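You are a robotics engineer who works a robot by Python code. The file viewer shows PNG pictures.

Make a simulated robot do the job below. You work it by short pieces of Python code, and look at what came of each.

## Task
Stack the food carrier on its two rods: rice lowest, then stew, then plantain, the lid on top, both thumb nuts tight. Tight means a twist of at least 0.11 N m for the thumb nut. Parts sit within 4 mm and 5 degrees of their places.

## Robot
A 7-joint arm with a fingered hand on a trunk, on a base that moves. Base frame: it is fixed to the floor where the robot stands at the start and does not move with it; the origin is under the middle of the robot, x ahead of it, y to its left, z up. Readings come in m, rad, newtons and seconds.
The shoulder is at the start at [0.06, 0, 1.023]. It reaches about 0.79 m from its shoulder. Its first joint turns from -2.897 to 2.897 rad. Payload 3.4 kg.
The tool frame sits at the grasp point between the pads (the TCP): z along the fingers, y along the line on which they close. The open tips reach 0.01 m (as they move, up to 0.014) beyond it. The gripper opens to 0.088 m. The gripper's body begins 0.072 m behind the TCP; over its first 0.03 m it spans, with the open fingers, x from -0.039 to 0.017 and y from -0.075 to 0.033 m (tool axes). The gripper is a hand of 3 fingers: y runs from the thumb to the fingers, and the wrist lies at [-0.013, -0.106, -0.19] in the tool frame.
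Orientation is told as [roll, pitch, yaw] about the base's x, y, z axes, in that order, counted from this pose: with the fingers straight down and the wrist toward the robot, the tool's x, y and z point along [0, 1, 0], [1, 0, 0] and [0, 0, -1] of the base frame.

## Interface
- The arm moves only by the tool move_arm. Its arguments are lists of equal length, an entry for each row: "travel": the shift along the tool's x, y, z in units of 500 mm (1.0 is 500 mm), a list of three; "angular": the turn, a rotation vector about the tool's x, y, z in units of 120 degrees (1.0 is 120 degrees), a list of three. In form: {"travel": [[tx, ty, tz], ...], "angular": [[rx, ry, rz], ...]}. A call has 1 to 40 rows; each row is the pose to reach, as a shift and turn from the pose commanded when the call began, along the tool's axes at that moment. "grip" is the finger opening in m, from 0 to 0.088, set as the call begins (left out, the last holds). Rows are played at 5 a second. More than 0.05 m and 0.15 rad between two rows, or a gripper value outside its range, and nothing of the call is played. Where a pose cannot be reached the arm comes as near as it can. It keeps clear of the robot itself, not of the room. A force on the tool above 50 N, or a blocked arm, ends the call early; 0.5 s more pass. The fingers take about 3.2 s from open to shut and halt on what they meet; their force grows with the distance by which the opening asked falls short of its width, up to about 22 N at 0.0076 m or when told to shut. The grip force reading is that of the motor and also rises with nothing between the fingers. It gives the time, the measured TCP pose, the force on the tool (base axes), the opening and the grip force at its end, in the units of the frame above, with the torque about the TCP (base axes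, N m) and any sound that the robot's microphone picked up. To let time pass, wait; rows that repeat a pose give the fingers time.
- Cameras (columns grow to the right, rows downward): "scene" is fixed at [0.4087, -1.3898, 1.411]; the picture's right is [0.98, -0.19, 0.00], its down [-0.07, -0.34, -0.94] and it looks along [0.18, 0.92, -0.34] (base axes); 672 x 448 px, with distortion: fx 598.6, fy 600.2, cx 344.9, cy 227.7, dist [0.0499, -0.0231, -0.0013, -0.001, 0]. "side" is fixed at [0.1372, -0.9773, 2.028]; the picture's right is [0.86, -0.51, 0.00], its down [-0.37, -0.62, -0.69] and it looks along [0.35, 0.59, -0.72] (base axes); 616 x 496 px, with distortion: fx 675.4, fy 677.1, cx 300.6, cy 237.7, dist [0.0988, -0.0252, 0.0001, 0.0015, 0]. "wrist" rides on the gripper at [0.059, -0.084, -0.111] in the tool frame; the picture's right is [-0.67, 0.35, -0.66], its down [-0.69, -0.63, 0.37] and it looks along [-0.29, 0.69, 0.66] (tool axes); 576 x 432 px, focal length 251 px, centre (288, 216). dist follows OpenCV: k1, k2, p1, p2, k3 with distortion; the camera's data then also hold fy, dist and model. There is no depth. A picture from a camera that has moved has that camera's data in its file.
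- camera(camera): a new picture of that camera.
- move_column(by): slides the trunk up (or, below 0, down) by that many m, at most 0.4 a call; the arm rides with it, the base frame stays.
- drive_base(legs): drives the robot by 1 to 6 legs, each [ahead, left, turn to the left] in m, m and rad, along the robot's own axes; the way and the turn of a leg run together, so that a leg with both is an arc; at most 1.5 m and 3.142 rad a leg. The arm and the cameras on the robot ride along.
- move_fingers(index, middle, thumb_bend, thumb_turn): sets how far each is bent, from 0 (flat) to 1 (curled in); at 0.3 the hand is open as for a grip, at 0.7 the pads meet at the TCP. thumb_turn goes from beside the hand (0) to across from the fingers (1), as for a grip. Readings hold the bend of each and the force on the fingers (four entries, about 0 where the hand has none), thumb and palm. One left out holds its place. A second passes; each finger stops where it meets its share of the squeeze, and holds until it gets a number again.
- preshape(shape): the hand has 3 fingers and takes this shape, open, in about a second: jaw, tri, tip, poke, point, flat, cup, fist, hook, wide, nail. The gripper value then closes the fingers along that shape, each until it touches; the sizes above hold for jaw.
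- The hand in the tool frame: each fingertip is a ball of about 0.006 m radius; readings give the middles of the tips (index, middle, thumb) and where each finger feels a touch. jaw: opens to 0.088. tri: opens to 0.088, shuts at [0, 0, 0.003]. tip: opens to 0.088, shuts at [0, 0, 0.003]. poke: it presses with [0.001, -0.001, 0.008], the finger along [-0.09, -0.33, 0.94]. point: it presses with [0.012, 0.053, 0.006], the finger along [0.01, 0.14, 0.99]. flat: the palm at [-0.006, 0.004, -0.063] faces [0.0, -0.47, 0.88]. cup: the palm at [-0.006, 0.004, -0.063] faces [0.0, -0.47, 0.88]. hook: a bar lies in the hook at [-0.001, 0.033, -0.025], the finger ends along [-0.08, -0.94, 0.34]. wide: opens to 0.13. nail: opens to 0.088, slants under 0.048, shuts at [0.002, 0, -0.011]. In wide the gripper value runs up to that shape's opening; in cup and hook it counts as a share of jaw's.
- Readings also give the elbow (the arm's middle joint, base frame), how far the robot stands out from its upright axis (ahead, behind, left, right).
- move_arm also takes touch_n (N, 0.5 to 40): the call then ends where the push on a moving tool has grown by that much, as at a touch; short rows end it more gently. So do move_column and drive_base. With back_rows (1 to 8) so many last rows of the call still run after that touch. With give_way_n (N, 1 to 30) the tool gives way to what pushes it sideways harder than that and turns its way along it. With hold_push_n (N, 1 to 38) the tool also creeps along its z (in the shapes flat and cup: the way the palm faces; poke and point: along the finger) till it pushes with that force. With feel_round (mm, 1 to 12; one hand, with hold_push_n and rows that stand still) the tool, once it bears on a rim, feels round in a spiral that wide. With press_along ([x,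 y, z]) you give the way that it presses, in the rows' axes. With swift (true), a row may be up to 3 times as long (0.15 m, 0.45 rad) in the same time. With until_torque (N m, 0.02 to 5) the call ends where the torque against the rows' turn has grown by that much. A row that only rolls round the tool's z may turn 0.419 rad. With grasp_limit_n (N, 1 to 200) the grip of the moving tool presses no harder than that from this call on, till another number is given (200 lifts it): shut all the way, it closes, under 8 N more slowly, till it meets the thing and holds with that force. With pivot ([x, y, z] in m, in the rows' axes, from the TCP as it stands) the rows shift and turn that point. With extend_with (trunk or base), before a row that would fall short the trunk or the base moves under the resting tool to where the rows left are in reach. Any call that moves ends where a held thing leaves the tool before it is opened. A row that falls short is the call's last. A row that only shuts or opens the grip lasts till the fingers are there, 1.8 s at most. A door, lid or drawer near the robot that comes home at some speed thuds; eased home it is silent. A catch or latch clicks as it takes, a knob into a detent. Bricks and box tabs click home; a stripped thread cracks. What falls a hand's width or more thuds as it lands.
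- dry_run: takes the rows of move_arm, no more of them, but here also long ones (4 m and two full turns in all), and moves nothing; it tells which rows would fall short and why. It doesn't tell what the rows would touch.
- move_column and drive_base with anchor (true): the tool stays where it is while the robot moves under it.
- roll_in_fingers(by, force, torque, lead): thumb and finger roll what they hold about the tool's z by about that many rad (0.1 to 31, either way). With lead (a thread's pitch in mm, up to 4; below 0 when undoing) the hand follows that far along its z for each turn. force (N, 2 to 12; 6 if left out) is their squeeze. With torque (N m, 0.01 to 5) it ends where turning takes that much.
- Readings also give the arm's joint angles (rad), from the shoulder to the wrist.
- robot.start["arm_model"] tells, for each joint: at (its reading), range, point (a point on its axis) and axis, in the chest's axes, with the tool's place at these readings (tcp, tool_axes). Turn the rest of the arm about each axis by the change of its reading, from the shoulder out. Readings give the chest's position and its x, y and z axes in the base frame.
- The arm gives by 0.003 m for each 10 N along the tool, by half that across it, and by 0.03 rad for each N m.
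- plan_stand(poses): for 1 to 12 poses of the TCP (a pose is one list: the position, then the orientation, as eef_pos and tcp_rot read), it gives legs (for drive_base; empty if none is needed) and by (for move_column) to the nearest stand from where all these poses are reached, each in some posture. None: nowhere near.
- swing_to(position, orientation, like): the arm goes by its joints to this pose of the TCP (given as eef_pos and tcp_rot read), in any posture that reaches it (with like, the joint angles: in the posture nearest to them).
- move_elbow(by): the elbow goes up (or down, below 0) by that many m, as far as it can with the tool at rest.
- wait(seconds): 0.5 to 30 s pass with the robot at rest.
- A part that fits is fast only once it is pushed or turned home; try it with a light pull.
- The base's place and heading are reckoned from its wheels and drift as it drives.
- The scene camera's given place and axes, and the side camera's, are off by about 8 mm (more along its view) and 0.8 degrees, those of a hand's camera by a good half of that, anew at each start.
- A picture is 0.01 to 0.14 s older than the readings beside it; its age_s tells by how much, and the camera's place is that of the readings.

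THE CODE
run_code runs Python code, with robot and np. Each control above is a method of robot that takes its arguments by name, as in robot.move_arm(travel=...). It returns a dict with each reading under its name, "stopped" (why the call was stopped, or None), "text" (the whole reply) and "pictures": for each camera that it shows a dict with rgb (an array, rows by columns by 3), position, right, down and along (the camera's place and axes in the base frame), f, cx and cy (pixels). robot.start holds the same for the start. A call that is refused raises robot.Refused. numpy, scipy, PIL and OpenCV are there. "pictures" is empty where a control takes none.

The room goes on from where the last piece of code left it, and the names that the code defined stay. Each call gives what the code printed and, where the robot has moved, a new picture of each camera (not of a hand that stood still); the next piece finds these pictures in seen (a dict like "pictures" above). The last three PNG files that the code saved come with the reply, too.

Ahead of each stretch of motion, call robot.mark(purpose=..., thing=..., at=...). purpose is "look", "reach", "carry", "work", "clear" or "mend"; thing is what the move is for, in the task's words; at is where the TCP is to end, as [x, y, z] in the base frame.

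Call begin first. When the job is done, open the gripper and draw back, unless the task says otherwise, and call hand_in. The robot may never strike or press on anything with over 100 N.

Request:
begin()

```text
The code runs in /workdir/runs/start0.
clock: 0.0
eef_pos: [0.4634, -0.0401, 1.1571]
tcp_rot: [-0.001, 0.0, 0.0]
ft_force: [1.2, 0.2, 0.0]
wrist_torque: [0.0, 0.0, 0.02]
gripper_width: 0.0875
gripper_force: 0.0
shape: jaw
bend: [0.3, 0.3, 0.3, 0.97]
finger forces: [0.1, 0.0, 0.1, 0.0, 0.1, 0.0]
fingertips: [[0.0049, 0.0489, 0.0022], [-0.009, 0.0499, 0.0035], [0.0, -0.0503, 0.0012]]
joint angles: [0.105, -0.145, -0.063, 1.627, 0.108, 1.025, -0.195]
elbow: [0.0565, -0.0035, 1.2854]
trunk travel left (down, up): [-0.496, 0.094]
robot x, y, heading: [0.0002, -0.0001, 0.0]
stands out: [0.527, 0.245, 0.237, 0.236]
chest position: [0.0, -0.0002, 1.0217]
chest axes: [[1.0, 0.0, 0.0005], [0.0, 1.0, -0.0005], [-0.0005, 0.0005, 1.0]]
at 0 s; pictures: scene, wrist, side
```

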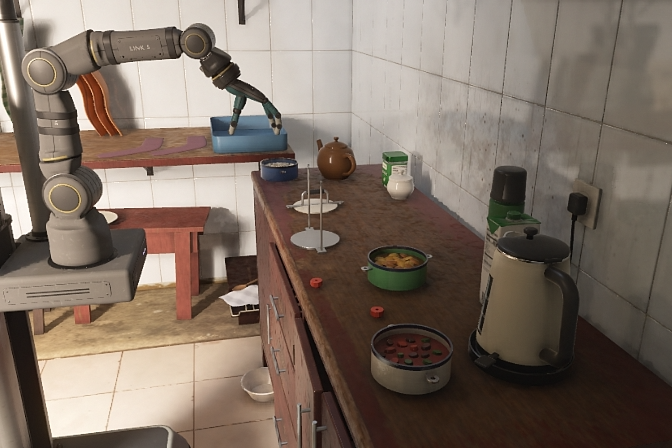

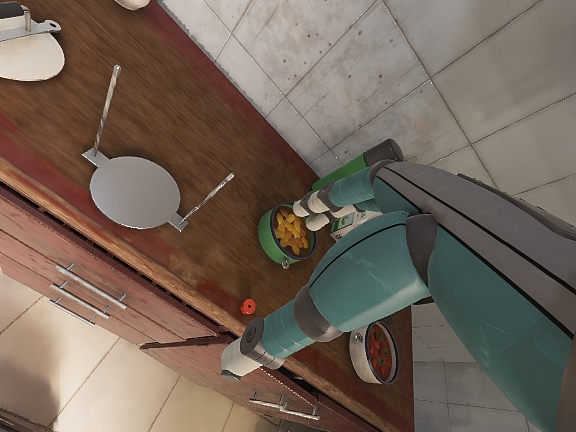

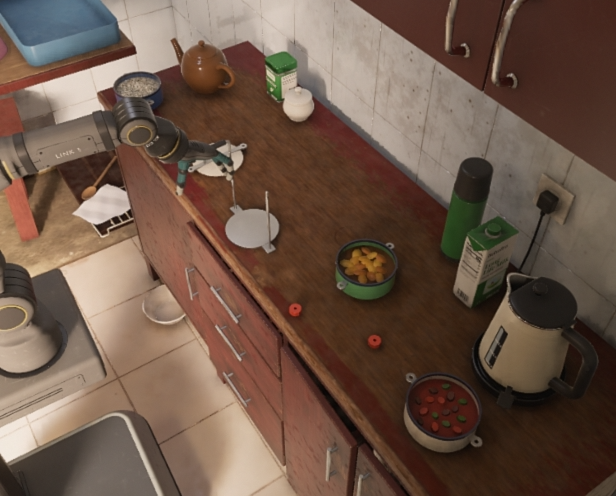

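```python
import numpy as np, cv2, pickle
from PIL import Image
S=robot.start
print(S.keys())
for k,v in S['pictures'].items():
    print(k,{a:(b if a!='rgb' else b.shape) for a,b in v.items()})
print(S['arm_model'])
def crop(img,x0,y0,x1,y1,s,name):
    im=Image.fromarray(np.asarray(img)).crop((x0,y0,x1,y1)).resize((int((x1-x0)*s),int((y1-y0)*s)),Image.BICUBIC); im.save(name)
P0=S['pictures']
crop(P0['scene']['rgb'],240,130,480,410,4,'a.png')
crop(P0['side']['rgb'],90,50,330,270,4,'b.png')
crop(P0['side']['rgb'],270,220,510,470,4,'c.png')
```

```text
dict_keys(['stopped', 'text', 'clock', 'eef_pos', 'tcp_rot', 'ft_force', 'wrist_torque', 'gripper_width', 'gripper_force', 'shape', 'bend', 'finger forces', 'fingertips', 'joint angles', 'elbow', 'trunk travel left (down, up)', 'robot x, y, heading', 'stands out', 'chest position', 'chest axes', 'pictures', 'arm_model'])
scene {'position': array([ 0.4087, -1.3898,  1.411 ]), 'right': array([ 0.9814, -0.1922,  0.    ]), 'down': array([-0.066 , -0.337 , -0.9392]), 'along': array([ 0.1805,  0.9217, -0.3434]), 'f': 598.6, 'cx': 344.9, 'cy': 227.7, 'fy': 600.2, 'dist': array([ 0.0499, -0.0231, -0.0013, -0.001 ,  0.    ]), 'model': 'radial', 'age_s': 0.097, 'rgb': (448, 672, 3)}
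wrist {'position': array([0.3796, 0.0194, 1.2692]), 'right': array([ 0.3479, -0.6693,  0.6565]), 'down': array([-0.6284, -0.6861, -0.3665]), 'along': array([ 0.6957, -0.285 , -0.6593]), 'f': 250.9, 'cx': 288.0, 'cy': 216.0, 'age_s': 0.039, 'rgb': (432, 576, 3)}
side {'position': array([ 0.1372, -0.9773,  2.028 ]), 'right': array([ 0.8606, -0.5094,  0.    ]), 'down': array([-0.3691, -0.6236, -0.6892]), 'along': array([ 0.351 ,  0.5931, -0.7246]), 'f': 675.4, 'cx': 300.6, 'cy': 237.7, 'fy': 677.1, 'dist': array([ 0.0988, -0.0252,  0.0001,  0.0015,  0.    ]), 'model': 'radial', 'age_s': 0.082, 'rgb': (496, 616, 3)}
{'at': [0.10402, -0.14539, -0.06336, 1.627, 0.10873, 1.02364, -0.19583], 'range': [[-2.86234, 2.86234], [-1.46608, 2.05949], [-2.56563, 2.56563], [0.03491, 2.56563], [-2.86234, 2.86234], [-2.00713, 2.00713], [-3.00197, 3.00197]], 'point': [[0.0604, -0.0004, -0.1532], [0.0605, -0.0005, 0.0003], [0.0493, 0.0006, 0.0776], [0.0566, -0.0024, 0.2629], [0.1512, -0.0187, 0.3058], [0.3586, -0.0538, 0.3244], [0.4007, -0.0538, 0.2685]], 'axis': [[-0.0005, 0.0005, -1.0], [0.1039, 0.9946, 0.0004], [-0.1436, 0.0146, 0.9895], [0.166, 0.9861, 0.0096], [0.9822, -0.1662, 0.0881], [0.1554, 0.9808, 0.1175], [0.6014, 0.0004, -0.7989]], 'slides': [False, False, False, False, False, False, False], 'tcp': [0.4644, -0.041, 0.1346], 'tool_axes': [[0.0, 1.0, 0.0005], [1.0, 0.0, -0.0005], [-0.0005, 0.0005, -1.0]]}
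at 0 s; pictures: a.png, b.png, c.png
```

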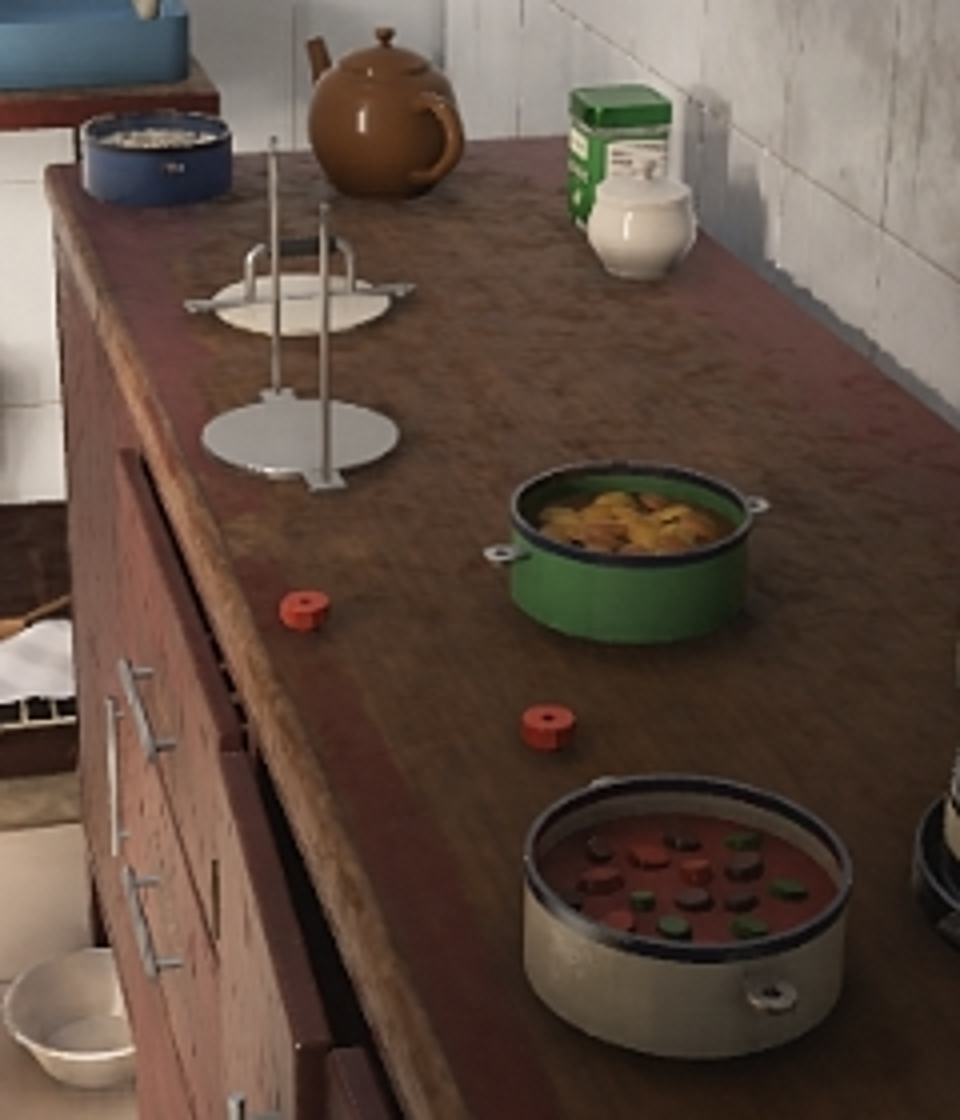

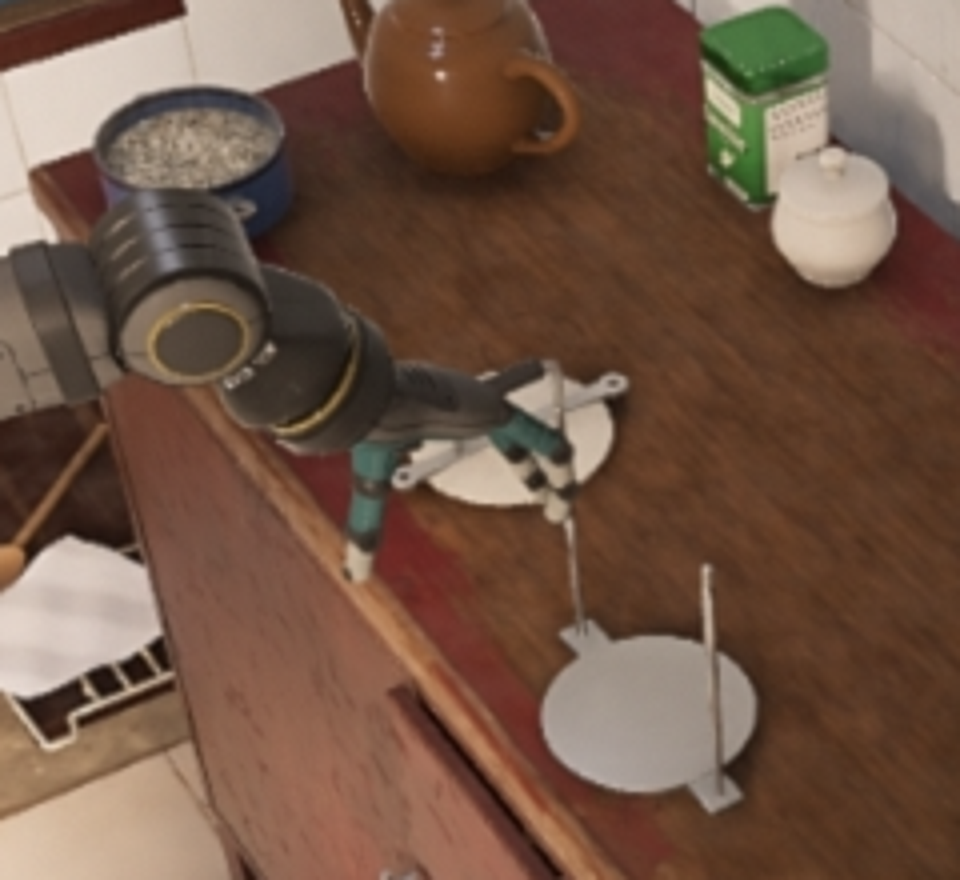

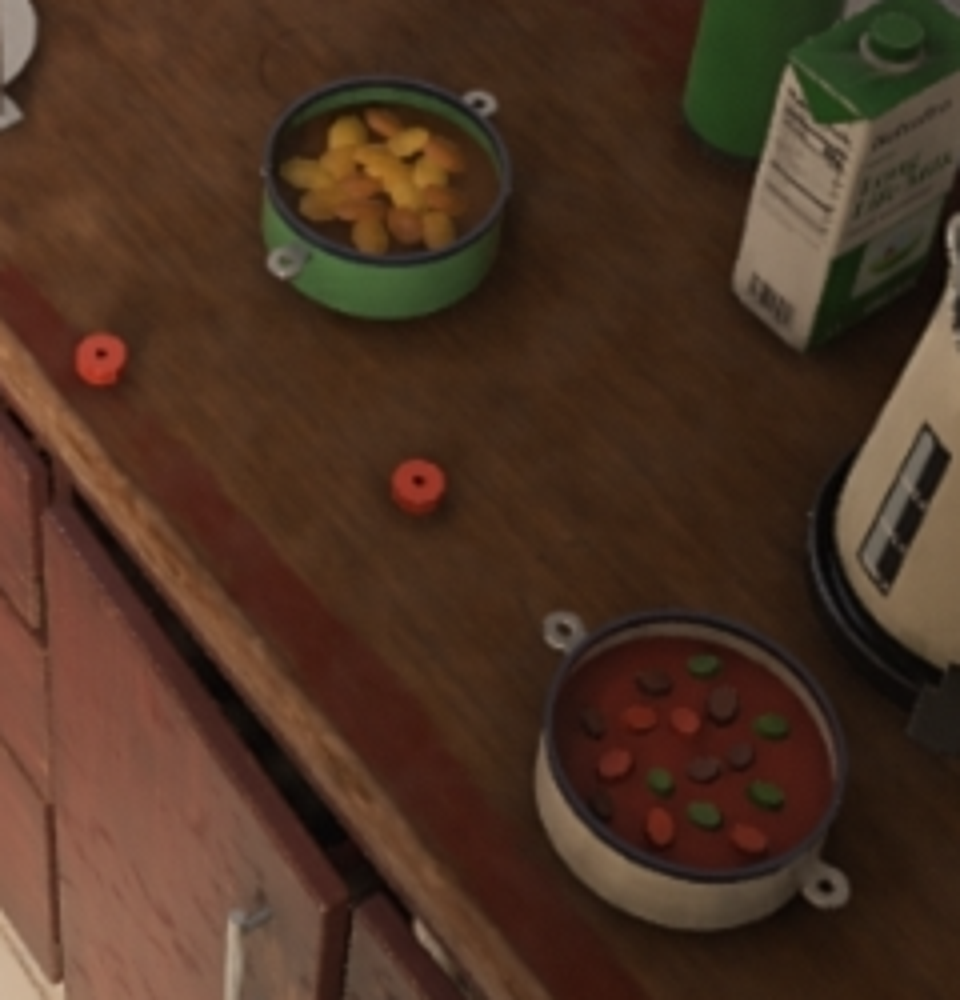

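```python
crop(P0['wrist']['rgb'],0,0,250,250,4,'a.png')
crop(P0['wrist']['rgb'],200,170,420,400,4,'b.png')
print(S['text'])
```

```text
clock: 0.0
eef_pos: [0.4634, -0.0401, 1.1571]
tcp_rot: [-0.001, 0.0, 0.0]
ft_force: [1.2, 0.2, 0.0]
wrist_torque: [0.0, 0.0, 0.02]
gripper_width: 0.0875
gripper_force: 0.0
shape: jaw
bend: [0.3, 0.3, 0.3, 0.97]
finger forces: [0.1, 0.0, 0.1, 0.0, 0.1, 0.0]
fingertips: [[0.0049, 0.0489, 0.0022], [-0.009, 0.0499, 0.0035], [0.0, -0.0503, 0.0012]]
joint angles: [0.105, -0.145, -0.063, 1.627, 0.108, 1.025, -0.195]
elbow: [0.0565, -0.0035, 1.2854]
trunk travel left (down, up): [-0.496, 0.094]
robot x, y, heading: [0.0002, -0.0001, 0.0]
stands out: [0.527, 0.245, 0.237, 0.236]
chest position: [0.0, -0.0002, 1.0217]
chest axes: [[1.0, 0.0, 0.0005], [0.0, 1.0, -0.0005], [-0.0005, 0.0005, 1.0]]
at 0 s; pictures: a.png, b.png
```

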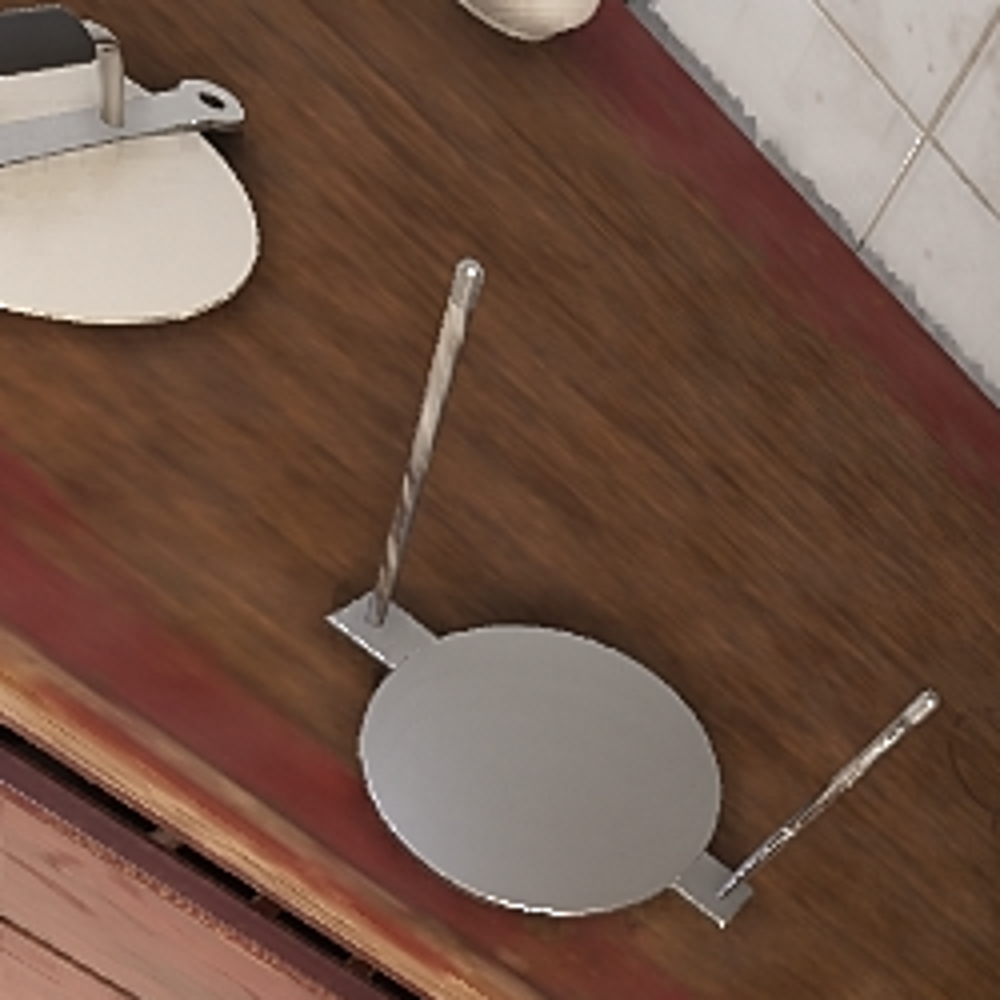

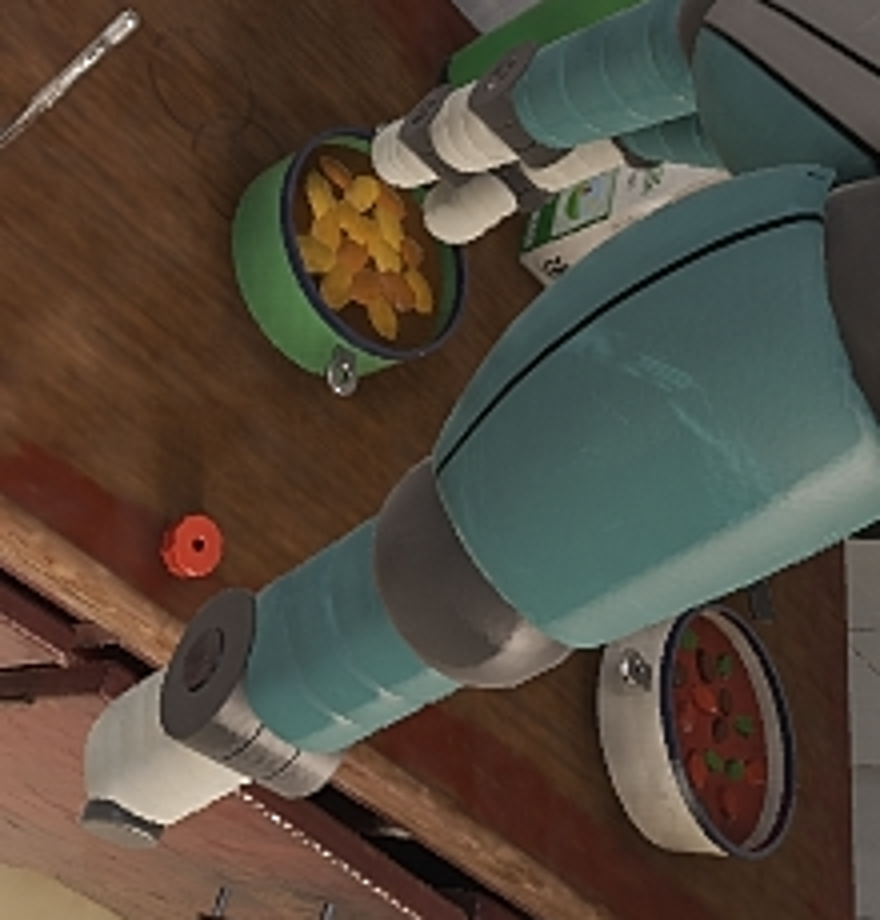

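```python
from scipy.spatial.transform import Rotation as Rot
from scipy.optimize import least_squares
np.set_printoptions(precision=4,suppress=True,linewidth=160)
def camR(p): 
    M=np.array([p['right'],p['down'],p['along']]).T
    u,s,vt=np.linalg.svd(M); return u@vt
class Cam:
    def __init__(s,p,d=None):
        s.p=p; s.R=camR(p); s.t=np.array(p['position'],float)
        if d is not None:
            s.t=s.t+s.R@d[:3]; s.R=s.R@Rot.from_rotvec(d[3:6]).as_matrix()
        s.K=np.array([[p['f'],0,p['cx']],[0,p.get('fy',p['f']),p['cy']],[0,0,1]]); s.D=np.array(p.get('dist',np.zeros(5)),float)
    def proj(s,X):
        X=np.asarray(X,float); Y=(np.atleast_2d(X)-s.t)@s.R
        x=Y[:,0]/Y[:,2]; y=Y[:,1]/Y[:,2]; r2=x*x+y*y; k1,k2,p1,p2,k3=s.D
        g=1+k1*r2+k2*r2*r2+k3*r2**3
        xd=x*g+2*p1*x*y+p2*(r2+2*x*x); yd=y*g+p1*(r2+2*y*y)+2*p2*x*y
        o=np.c_[s.K[0,0]*xd+s.K[0,2],s.K[1,1]*yd+s.K[1,2]]
        return o[0] if X.ndim==1 else o
    def ray(s,uv):
        n=cv2.undistortPoints(np.array(uv,float).reshape(-1,1,2),s.K,s.D).reshape(-1,2)
        d=np.c_[n,np.ones(len(n))]@s.R.T; d/=np.linalg.norm(d,axis=1)[:,None]
        return d[0] if np.ndim(uv)==1 else d
    def onz(s,uv,z):
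        d=s.ray(uv); return s.t+d*((z-s.t[2])/d[...,2])[...,None]
def tri(obs):
    A=np.zeros((3,3));b=np.zeros(3)
    for c,uv in obs:
        d=c.ray(uv); M=np.eye(3)-np.outer(d,d); A+=M;b+=M@c.t
    return np.linalg.solve(A,b)
def U(x0,y0,s,d): return {k:np.array([x0+v[0]/s,y0+v[1]/s]) for k,v in d.items()}
ob={}
ob['scene']=U(240,130,4,dict(Lt=(273,141),Lb=(277,396),Rt=(324,208),Rb=(326,482),lidN=(199,305),lidF=(402,289),n1=(305,602),n2=(548,716),gN=(500,552),gF=(757,505),sR=(772,993),rR=(173,167)))
ob['side']={**U(90,50,4,dict(Lb=(583,632),Rt=(707,570),Rb=(719,793),lidN=(404,477),lidF=(614,382),rR=(242,208))),**U(270,220,4,dict(n1=(101,353),n2=(418,481),gN=(285,261),gF=(481,102),sL=(564,630),sR=(826,886)))}
ob['wrist']={**U(0,0,4,dict(Lt=(469,272),Lb=(377,618),Rt=(928,700),Rb=(724,893),lidF=(211,100))),**U(200,170,4,dict(n1=(199,545),gN=(342,375),sL=(631,668)))}
names=sorted({k for o in ob.values() for k in o})
C0={k:Cam(P0[k]) for k in ob}
X0={n:tri([(C0[c],ob[c][n]) for c in ob if n in ob[c]]) for n in names}
cn=list(ob)
def res(x):
    r=[]
    for i,c in enumerate(cn):
        d=x[6*i:6*i+6]; C=Cam(P0[c],d); k=0.55 if c=='wrist' else 1
        r+=list(d[:3]/(0.006*k))+list(d[3:]/(0.009*k))
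        for n,uv in ob[c].items():
            j=18+3*names.index(n); r+=list((C.proj(x[j:j+3])-uv)/0.4)
    return np.array(r)
x=np.r_[np.zeros(18),np.concatenate([X0[n] for n in names])]
o=least_squares(res,x); print(o.cost,o.x[:18].reshape(3,6))
X={n:o.x[18+3*i:21+3*i] for i,n in enumerate(names)}
for n in names: print(n,X0[n],X[n])
for a,b in [('Lt','Rt'),('Lb','Rb'),('lidN','lidF'),('gN','gF'),('sL','sR')]: print(a,b,np.linalg.norm(X[a]-X[b]),np.degrees(np.arctan2(*(X[a]-X[b])[[1,0]])))
dC={c:o.x[6*i:6*i+6] for i,c in enumerate(cn)}
```

```text
5.853399968355806 [[-0.0014 -0.0043  0.0004  0.0032 -0.0018 -0.0038]
 [-0.0015  0.0028 -0.0019  0.0023 -0.009   0.0063]
 [-0.0003 -0.0004  0.0015  0.0003 -0.0004 -0.0013]]
Lb [0.6201 0.181  0.8288] [0.6106 0.178  0.8412]
Lt [0.6168 0.1844 1.0126] [0.6097 0.1784 1.0223]
Rb [0.6267 0.0094 0.8321] [0.618  0.0108 0.8419]
Rt [0.6284 0.0104 1.0129] [0.6193 0.0117 1.0211]
gF [ 0.8568 -0.1599  0.8708] [ 0.8478 -0.1546  0.8763]
gN [ 0.6922 -0.2026  0.8716] [ 0.6845 -0.1974  0.878 ]
lidF [0.7505 0.392  0.8343] [0.7381 0.3845 0.8477]
lidN [0.5822 0.3542 0.8447] [0.5737 0.3659 0.8491]
n1 [ 0.5833 -0.1871  0.8433] [ 0.5764 -0.182   0.8501]
n2 [ 0.6848 -0.3464  0.8466] [ 0.6772 -0.3391  0.8498]
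rR [0.5919 0.6445 0.8774] [0.583  0.6583 0.8828]
sL [ 0.6837 -0.4692  0.8733] [ 0.6751 -0.4616  0.8764]
sR [ 0.7036 -0.6327  0.8729] [ 0.6965 -0.6259  0.8751]
Lt Rt 0.16699135482034838 93.27564627644462
Lb Rb 0.1673090952299691 92.54915965513136
lidN lidF 0.16549605338550372 -173.54549610994562
gN gF 0.1688122527847734 -165.30443317175158
sL sR 0.1657429793217599 97.42862706904378
at 0 s; pictures: none, as the robot has not moved
```

```python
crop(P0['scene']['rgb'],355,310,475,405,8,'a.png')
crop(P0['scene']['rgb'],250,145,350,260,8,'b.png')
crop(P0['side']['rgb'],395,360,495,460,9,'c.png')
```

```text
at 0 s; pictures: a.png, b.png, c.png
```

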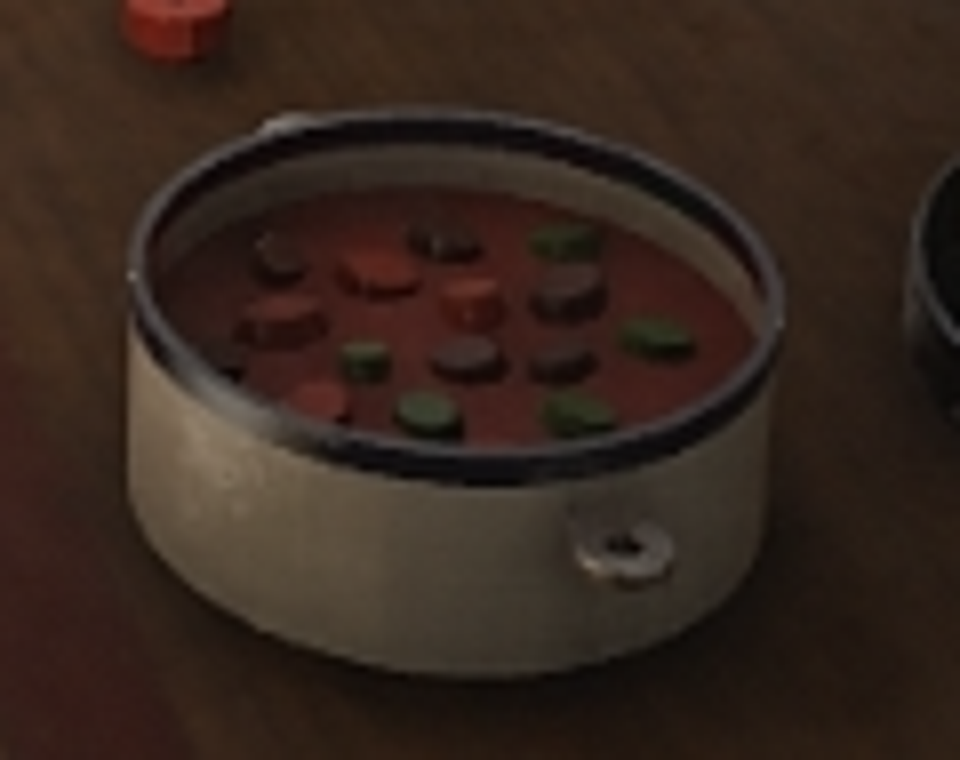

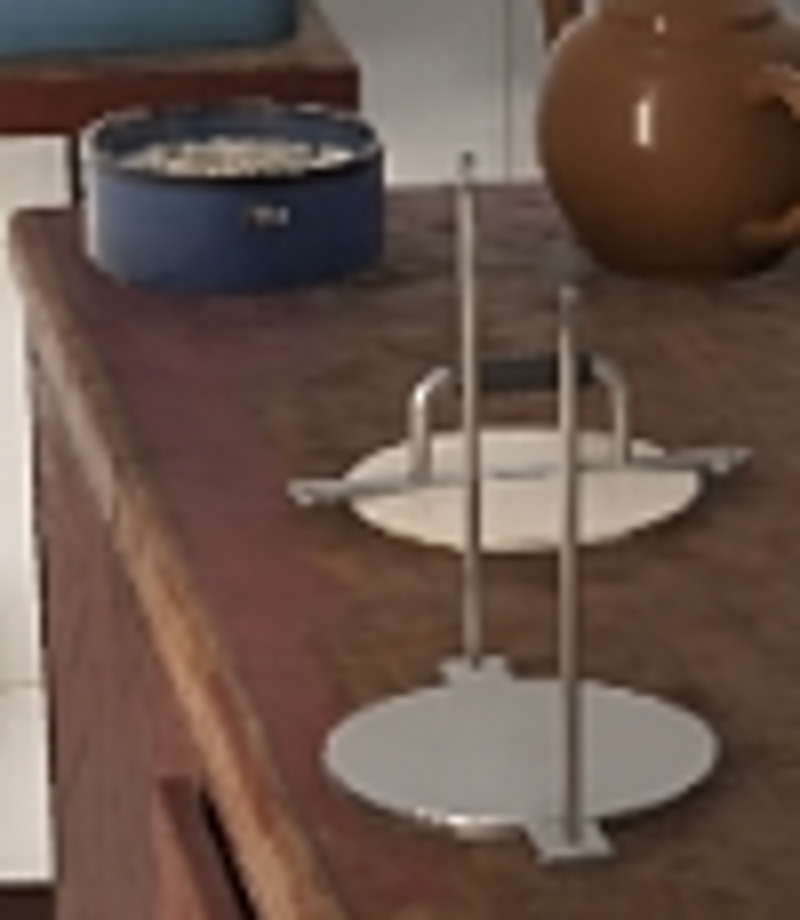

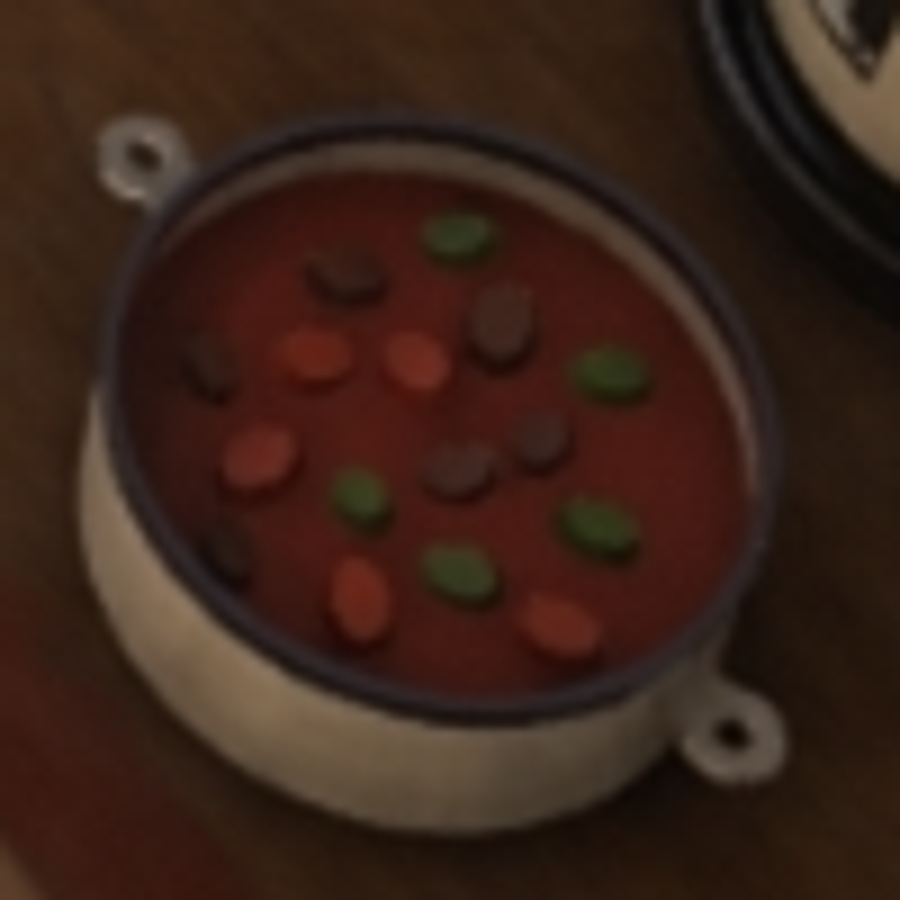

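```python
from PIL import ImageDraw
CS={c:Cam(P0[c],dC[c]) for c in cn}
def circ(c,r,n=180,R=np.eye(3)):
    a=np.linspace(0,2*np.pi,n+1); return np.asarray(c)+(r*np.c_[np.cos(a),np.sin(a),0*a])@R.T
def d2curve(P,uv):
    out=[]
    A=P[:-1];B=P[1:];D=B-A;L=(D**2).sum(1)+1e-12
    for p in np.atleast_2d(uv):
        t=np.clip(((p-A)*D).sum(1)/L,0,1); Q=A+t[:,None]*D; dd=np.linalg.norm(Q-p,axis=1); i=dd.argmin()
        out.append(dd[i]*np.sign(D[i,0]*(p-Q[i])[1]-D[i,1]*(p-Q[i])[0]))
    return np.array(out)
def UU(x0,y0,s,l): return np.array(l,float)/s+[x0,y0]
def over(img,C,curves,box,s,name,pts=(),gain=1):
    x0,y0,x1,y1=box
    im=Image.fromarray(np.clip(np.asarray(img)*float(gain),0,255).astype(np.uint8)).crop(box).resize((int((x1-x0)*s),int((y1-y0)*s)),Image.BICUBIC); d=ImageDraw.Draw(im)
    for cu in curves:
        p=(C.proj(np.array(cu))-[x0,y0])*s; d.line([tuple(q) for q in p],fill=(0,255,255),width=1)
    for q in pts:
        p=(C.proj(np.array(q))-[x0,y0])*s; d.ellipse([p[0]-2,p[1]-2,p[0]+2,p[1]+2],fill=(255,0,255))
    if name: im.save(name)
    return im
rs=UU(355,310,8,[(137,280),(190,182),(420,110),(680,187),(777,310),(700,403),(490,455),(260,412)])
rd=UU(395,360,9,[(109,370),(160,215),(380,116),(620,178),(771,450),(700,630),(490,704),(250,620)])
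bs=UU(355,310,8,[(150,540),(270,634),(470,678),(680,635),(755,555)])
bd=UU(395,360,9,[(100,590),(250,770),(460,834),(620,790)])
def f(x):
    c=x[:3];r=x[3]
    return np.r_[d2curve(CS['scene'].proj(circ(c,r)),rs),d2curve(CS['side'].proj(circ(c,r)),rd),d2curve(CS['scene'].proj(circ([c[0],c[1],x[4]],x[5])),bs),d2curve(CS['side'].proj(circ([c[0],c[1],x[4]],x[5])),bd)]
o=least_squares(f,[.686,-.544,.888,.066,.837,.066]);print(o.x,o.fun)
# base disc from wrist
bw=UU(0,0,4,[(360,745),(520,625),(660,690),(721,795),(560,912),(430,862),(640,895)])
o2=least_squares(lambda x:d2curve(CS['wrist'].proj(circ([x[0],x[1],.8415],x[2])),bw),[.615,.095,.066]);print(o2.x,o2.fun)
# rice rim
r1=UU(250,145,8,[(86,140),(230,103),(379,140),(230,176),(140,168),(330,166)])
r2=UU(90,50,4,[(99,150),(185,88),(282,130),(255,172),(130,185),(130,103),(250,98)])
o3=least_squares(lambda x:np.r_[d2curve(CS['scene'].proj(circ(x[:3],x[3])),r1),d2curve(CS['side'].proj(circ(x[:3],x[3])),r2)],[.58,.73,.888,.066]);print(o3.x,o3.fun)
print('eye r',[CS[c].onz(ob[c]['rR'],.877) for c in('scene','side')])
# counter edge, corner
for uv in UU(90,50,4,[(35,172),(340,65),(620,875),(450,620)]): print(CS['side'].onz(uv,.837))
# lid handle
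lc=(X['lidN']+X['lidF'])/2; ld=X['lidF']-X['lidN']; ln=np.cross(ld,[0,0,1])
for uv in UU(250,145,8,[(420,478),(622,460),(440,374),(525,357),(525,390),(455,376),(592,368)]):
    d=CS['scene'].ray(uv); t=((lc-CS['scene'].t)@ln)/(d@ln); print(CS['scene'].t+t*d)
```

```text
[ 0.6867 -0.5434  0.8881  0.0672  0.8367  0.0678] [-0.1206 -0.6988  0.7329 -1.1215 -0.2825 -0.6771  0.226   0.7348 -0.0776  0.1823  0.2717  1.4333 -0.0144  0.191  -0.159  -0.2922 -0.2839 -0.1418  0.0577
  0.0049 -0.5775  0.004   0.1001  0.43    0.4477]
[0.6134 0.0952 0.0652] [ 0.2834  0.4961 -1.4785  1.0872  0.4094 -0.5822 -0.4726]
[0.5767 0.7352 0.8984 0.0663] [-0.0739  0.229  -0.1399  0.1439 -0.1055  0.2115 -0.4318  0.2837 -0.0161  0.3213  0.1204  0.6829 -0.5408]
eye r [array([0.5856, 0.6814, 0.877 ]), array([0.5849, 0.6663, 0.877 ])]
[0.4838 0.8462 0.837 ]
[0.741  0.8646 0.837 ]
[ 0.5388 -0.012   0.837 ]
[0.5448 0.2361 0.837 ]
[0.6147 0.3705 0.8507]
[0.6953 0.3797 0.8506]
[0.6235 0.3715 0.8917]
[0.657  0.3753 0.8956]
[0.6568 0.3753 0.8824]
[0.6293 0.3722 0.8904]
[0.6836 0.3783 0.8889]
at 0 s; pictures: none, as the robot has not moved
```

```python
def avg(cam,n=6):
    ps=[robot.camera(camera=cam)['pictures'][cam] for i in range(n)]
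    p=dict(ps[-1]); p['rgb']=np.mean([q['rgb'].astype(float) for q in ps],0).round().astype(np.uint8); return p
A0={c:avg(c) for c in ('scene','side','wrist')}
print(robot.camera(camera='scene')['text'])
tcp=np.array(S['eef_pos']);R0=np.array([[0,1,0],[1,0,0],[0,0,-1.]]).T
tips=[tcp+R0@np.array(t) for t in S['fingertips']]
over(A0['scene']['rgb'],CS['scene'],[],(190,45,300,145),9,'a.png',tips,1.3)
over(A0['side']['rgb'],CS['side'],[],(150,115,260,205),9,'b.png',tips,1.3)
over(A0['wrist']['rgb'],CS['wrist'],[],(200,140,460,400),4,'c.png',tips,1.3)
print('base corner',tri([(CS['scene'],(170,428)),(CS['side'],(135,413))]))
print('chest corner',tri([(CS['scene'],(138,268)),(CS['side'],(104,363))]))
print('handles',tri([(CS['scene'],(279,319)),(CS['side'],(238,322)),(CS['wrist'],(126,308))]),tri([(CS['scene'],(271,296)),(CS['side'],(211,287)),(CS['wrist'],(57,266))]))
```

```text
taken
base corner [0.2011 0.1032 0.2975]
chest corner [ 0.1826 -0.117   0.8793]
handles [ 0.4987 -0.0308  0.6802] [0.4902 0.1053 0.6794]
at 0 s; pictures: a.png, b.png, c.png
```

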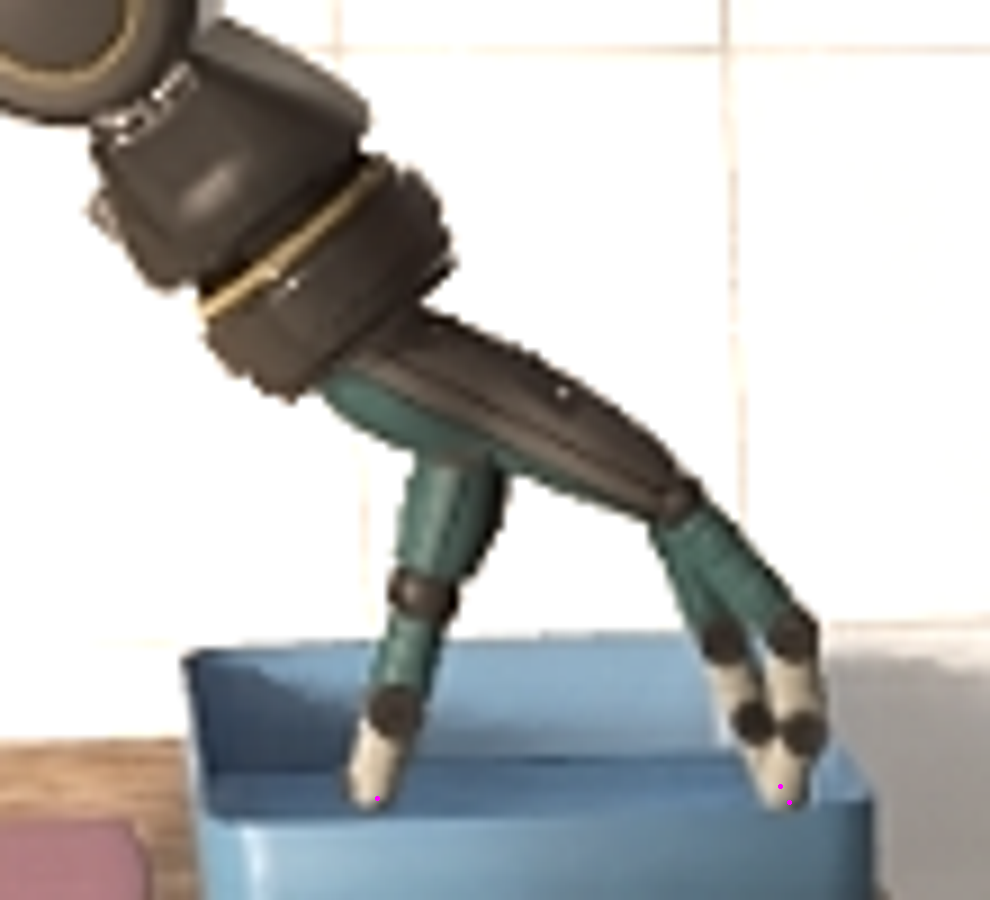

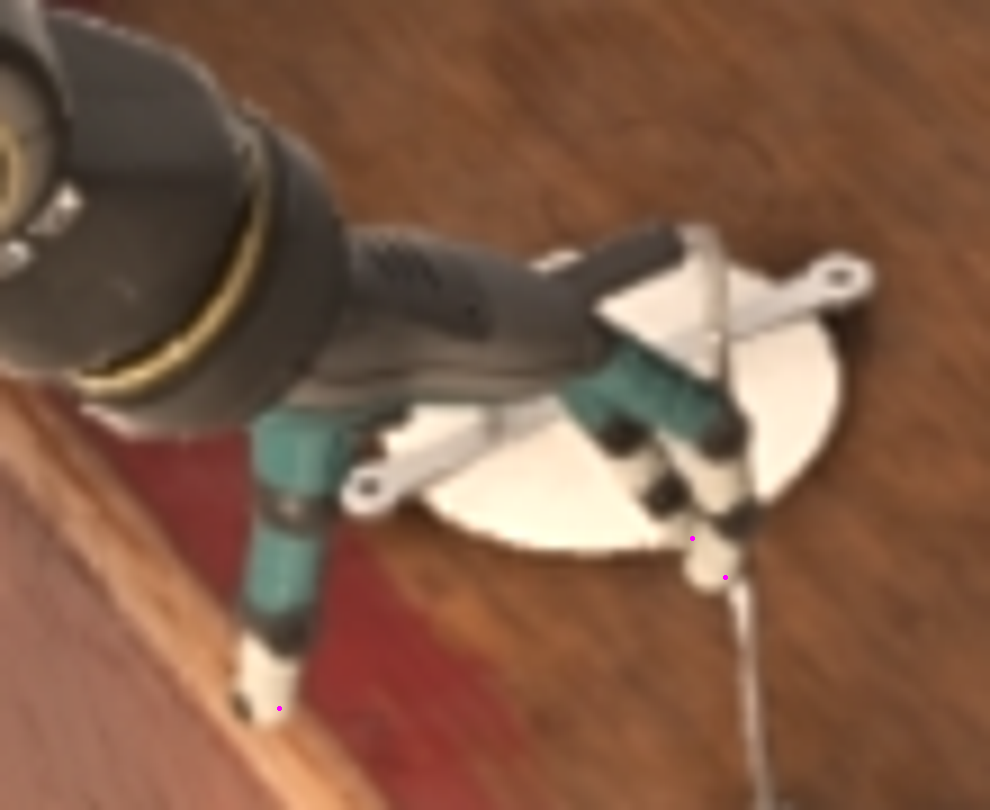

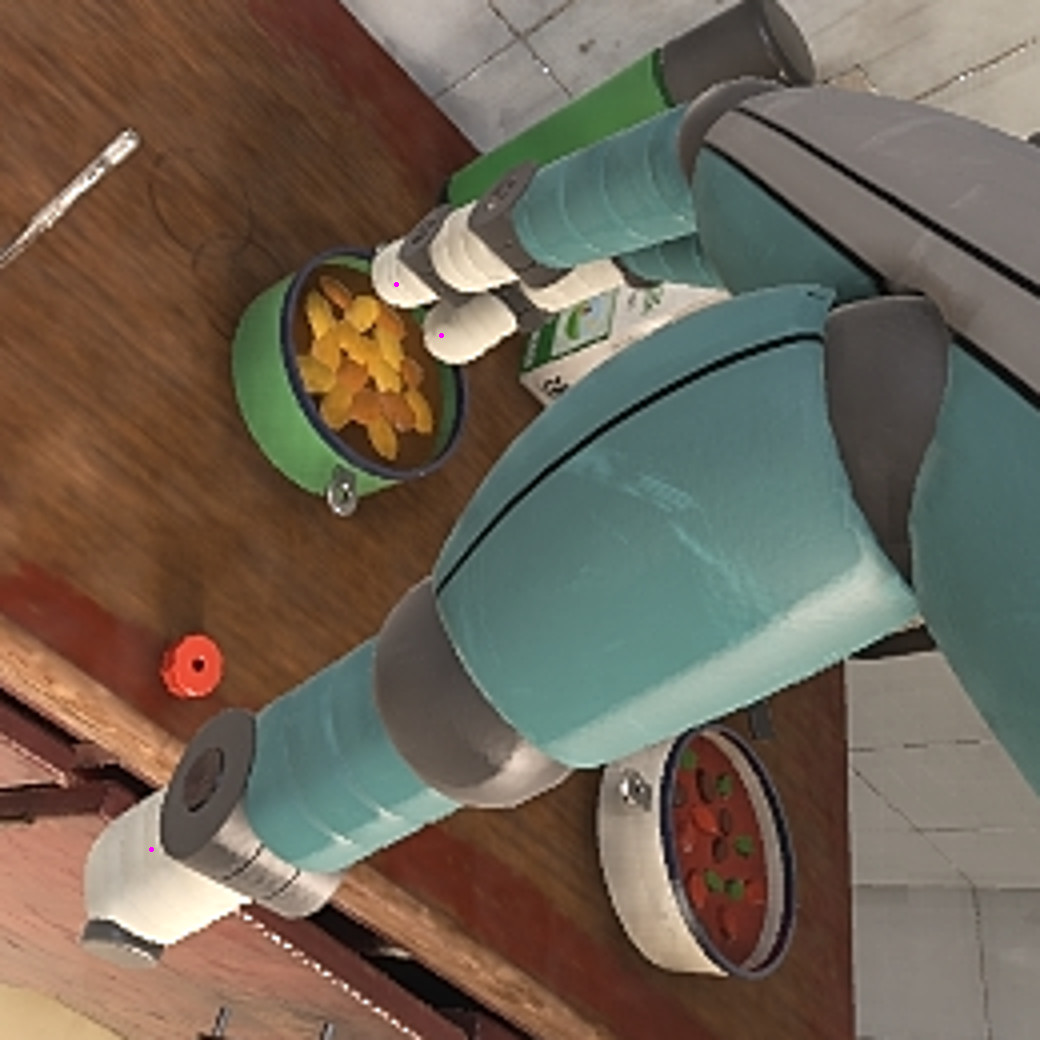

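```python
R0=np.array([[0,1,0],[1,0,0],[0,0,-1.]]).T
def Rof(rpy): return Rot.from_euler('xyz',rpy).as_matrix()@R0
def Ryaw(deg,pitch=0,roll=0): return Rof(np.radians([roll,pitch,deg]))
st=dict(S); LOG=[]
def pose(r=None):
    r=r or st; return np.array(r['eef_pos'],float),Rof(r['tcp_rot'])
KEYS=['stopped','clock','eef_pos','tcp_rot','ft_force','wrist_torque','gripper_width','gripper_force','finger forces','fingertips']
def upd(r,show=True):
    global st
    st=r; LOG.append({k:v for k,v in r.items() if k!='pictures'})
    if show=='all': print(r['text'])
    elif show:
        print({k:(np.array(r[k]).tolist() if k in r and r[k] is not None else None) for k in KEYS})
        ex={k:v for k,v in r.items() if k not in S}
        if ex: print('  extra',ex)
    return r
def rows(ps,Rs,p0=None,Rr=None):
    if p0 is None: p0,Rr=pose()
    return dict(travel=[(Rr.T@(np.array(p)-p0)/0.5).tolist() for p in ps],angular=[(Rot.from_matrix(Rr.T@R).as_rotvec()/np.radians(120)).tolist() for R in Rs])
def dry(stand,L):
    r=robot.dry_run(**rows([np.array(p)-[stand[0],stand[1],0] for p,y in L],[Ryaw(y) for p,y in L])); print(stand,r['text'])
dry((.14,.29),[((.579,.72,1.0),6),((.579,.742,.885),6),((.579,.742,.97),6),((.6,.4,1.11),4),((.614,.095,1.11),3),((.614,.095,.885),3)])
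dry((.14,-.21),[((.687,-.53,1.0),7),((.687,-.543,.885),7),((.687,-.543,.97),7),((.614,.095,1.11),3),((.614,.095,.93),3)])
dry((.14,-.21),[((.766,-.176,1.03),-75),((.766,-.176,.885),-75),((.72,-.1,1.09),-40),((.614,.095,1.11),3)])
dry((.14,.05),[((.656,.375,1.0),96),((.656,.375,.885),96),((.64,.28,1.09),50),((.614,.095,1.11),3),((.677,-.339,.85),-30)])
print(CS['side'].onz(np.array([163,305.]),0.03))
```

```text
(0.14, 0.29) every row is in reach
fingertips at the last pose, as now bent (base frame): [[0.523, -0.187, 0.883], [0.525, -0.201, 0.882], [0.425, -0.198, 0.884]]
(0.14, -0.21) every row is in reach
fingertips at the last pose, as now bent (base frame): [[0.523, 0.312, 0.929], [0.525, 0.298, 0.928], [0.424, 0.302, 0.93]]
(0.14, -0.21) every row is in reach
fingertips at the last pose, as now bent (base frame): [[0.523, 0.312, 1.109], [0.525, 0.298, 1.108], [0.424, 0.302, 1.11]]
(0.14, 0.05) every row is in reach
fingertips at the last pose, as now bent (base frame): [[0.582, -0.409, 0.848], [0.576, -0.422, 0.847], [0.494, -0.364, 0.849]]
[0.4694 0.6429 0.03  ]
at 0 s; pictures: scene, wrist, side
```

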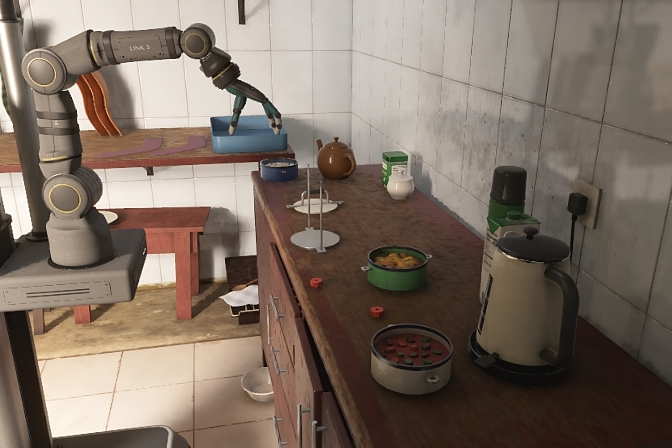

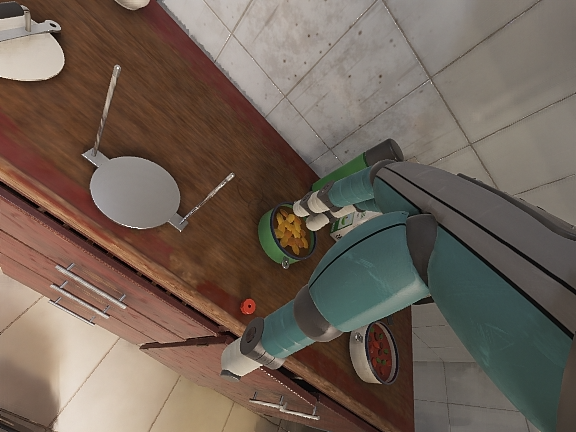

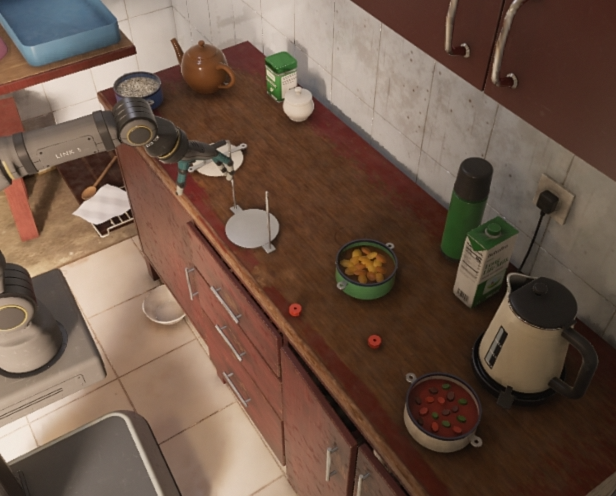

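```python
print('basin',tri([(CS['scene'],(260,381)),(CS['side'],(165,303))]),tri([(CS['scene'],(241,381)),(CS['side'],(142,305))]))
W={}   # wrist pictures with their readings
def snap(name,n=4,fixed=False):
    p=avg('wrist',n); p['tcp'],p['Rt']=pose(); p['tips']=np.array(st['fingertips']); W[name]=p
    if fixed: p['scene']=avg('scene',n); p['side']=avg('side',n)
    return p
snap('start')
robot.mark(purpose='reach',thing='rice',at=[0.579,0.742,0.885])
upd(robot.drive_base(legs=[[0.12,0.29,0]]),'all')
snap('d1',fixed=True)
```

```text
basin [0.4676 0.6073 0.0779] [0.3964 0.6669 0.0476]
clock: 2.4
eef_pos: [0.5834, 0.2527, 1.1574]
tcp_rot: [-0.002, -0.003, 0.004]
ft_force: [0.3, -0.1, 0.2]
wrist_torque: [0.02, -0.01, -0.01]
gripper_width: 0.0875
gripper_force: 0.0
shape: jaw
bend: [0.3, 0.3, 0.3, 0.97]
finger forces: [0.0, 0.0, 0.0, 0.0, 0.1, 0.0]
fingertips: [[0.0049, 0.0489, 0.0022], [-0.009, 0.0499, 0.0035], [0.0, -0.0503, 0.0012]]
joint angles: [0.103, -0.145, -0.063, 1.627, 0.108, 1.023, -0.194]
elbow: [0.1721, 0.2919, 1.285]
trunk travel left (down, up): [-0.496, 0.094]
robot x, y, heading: [0.1198, 0.2898, 0.0]
stands out: [0.527, 0.266, 0.271, 0.271]
chest position: [0.1183, 0.2909, 1.0226]
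chest axes: [[1.0, 0.0027, 0.0005], [-0.0027, 1.0, -0.0006], [-0.0005, 0.0006, 1.0]]
at 2 s; pictures: scene, wrist, side
```

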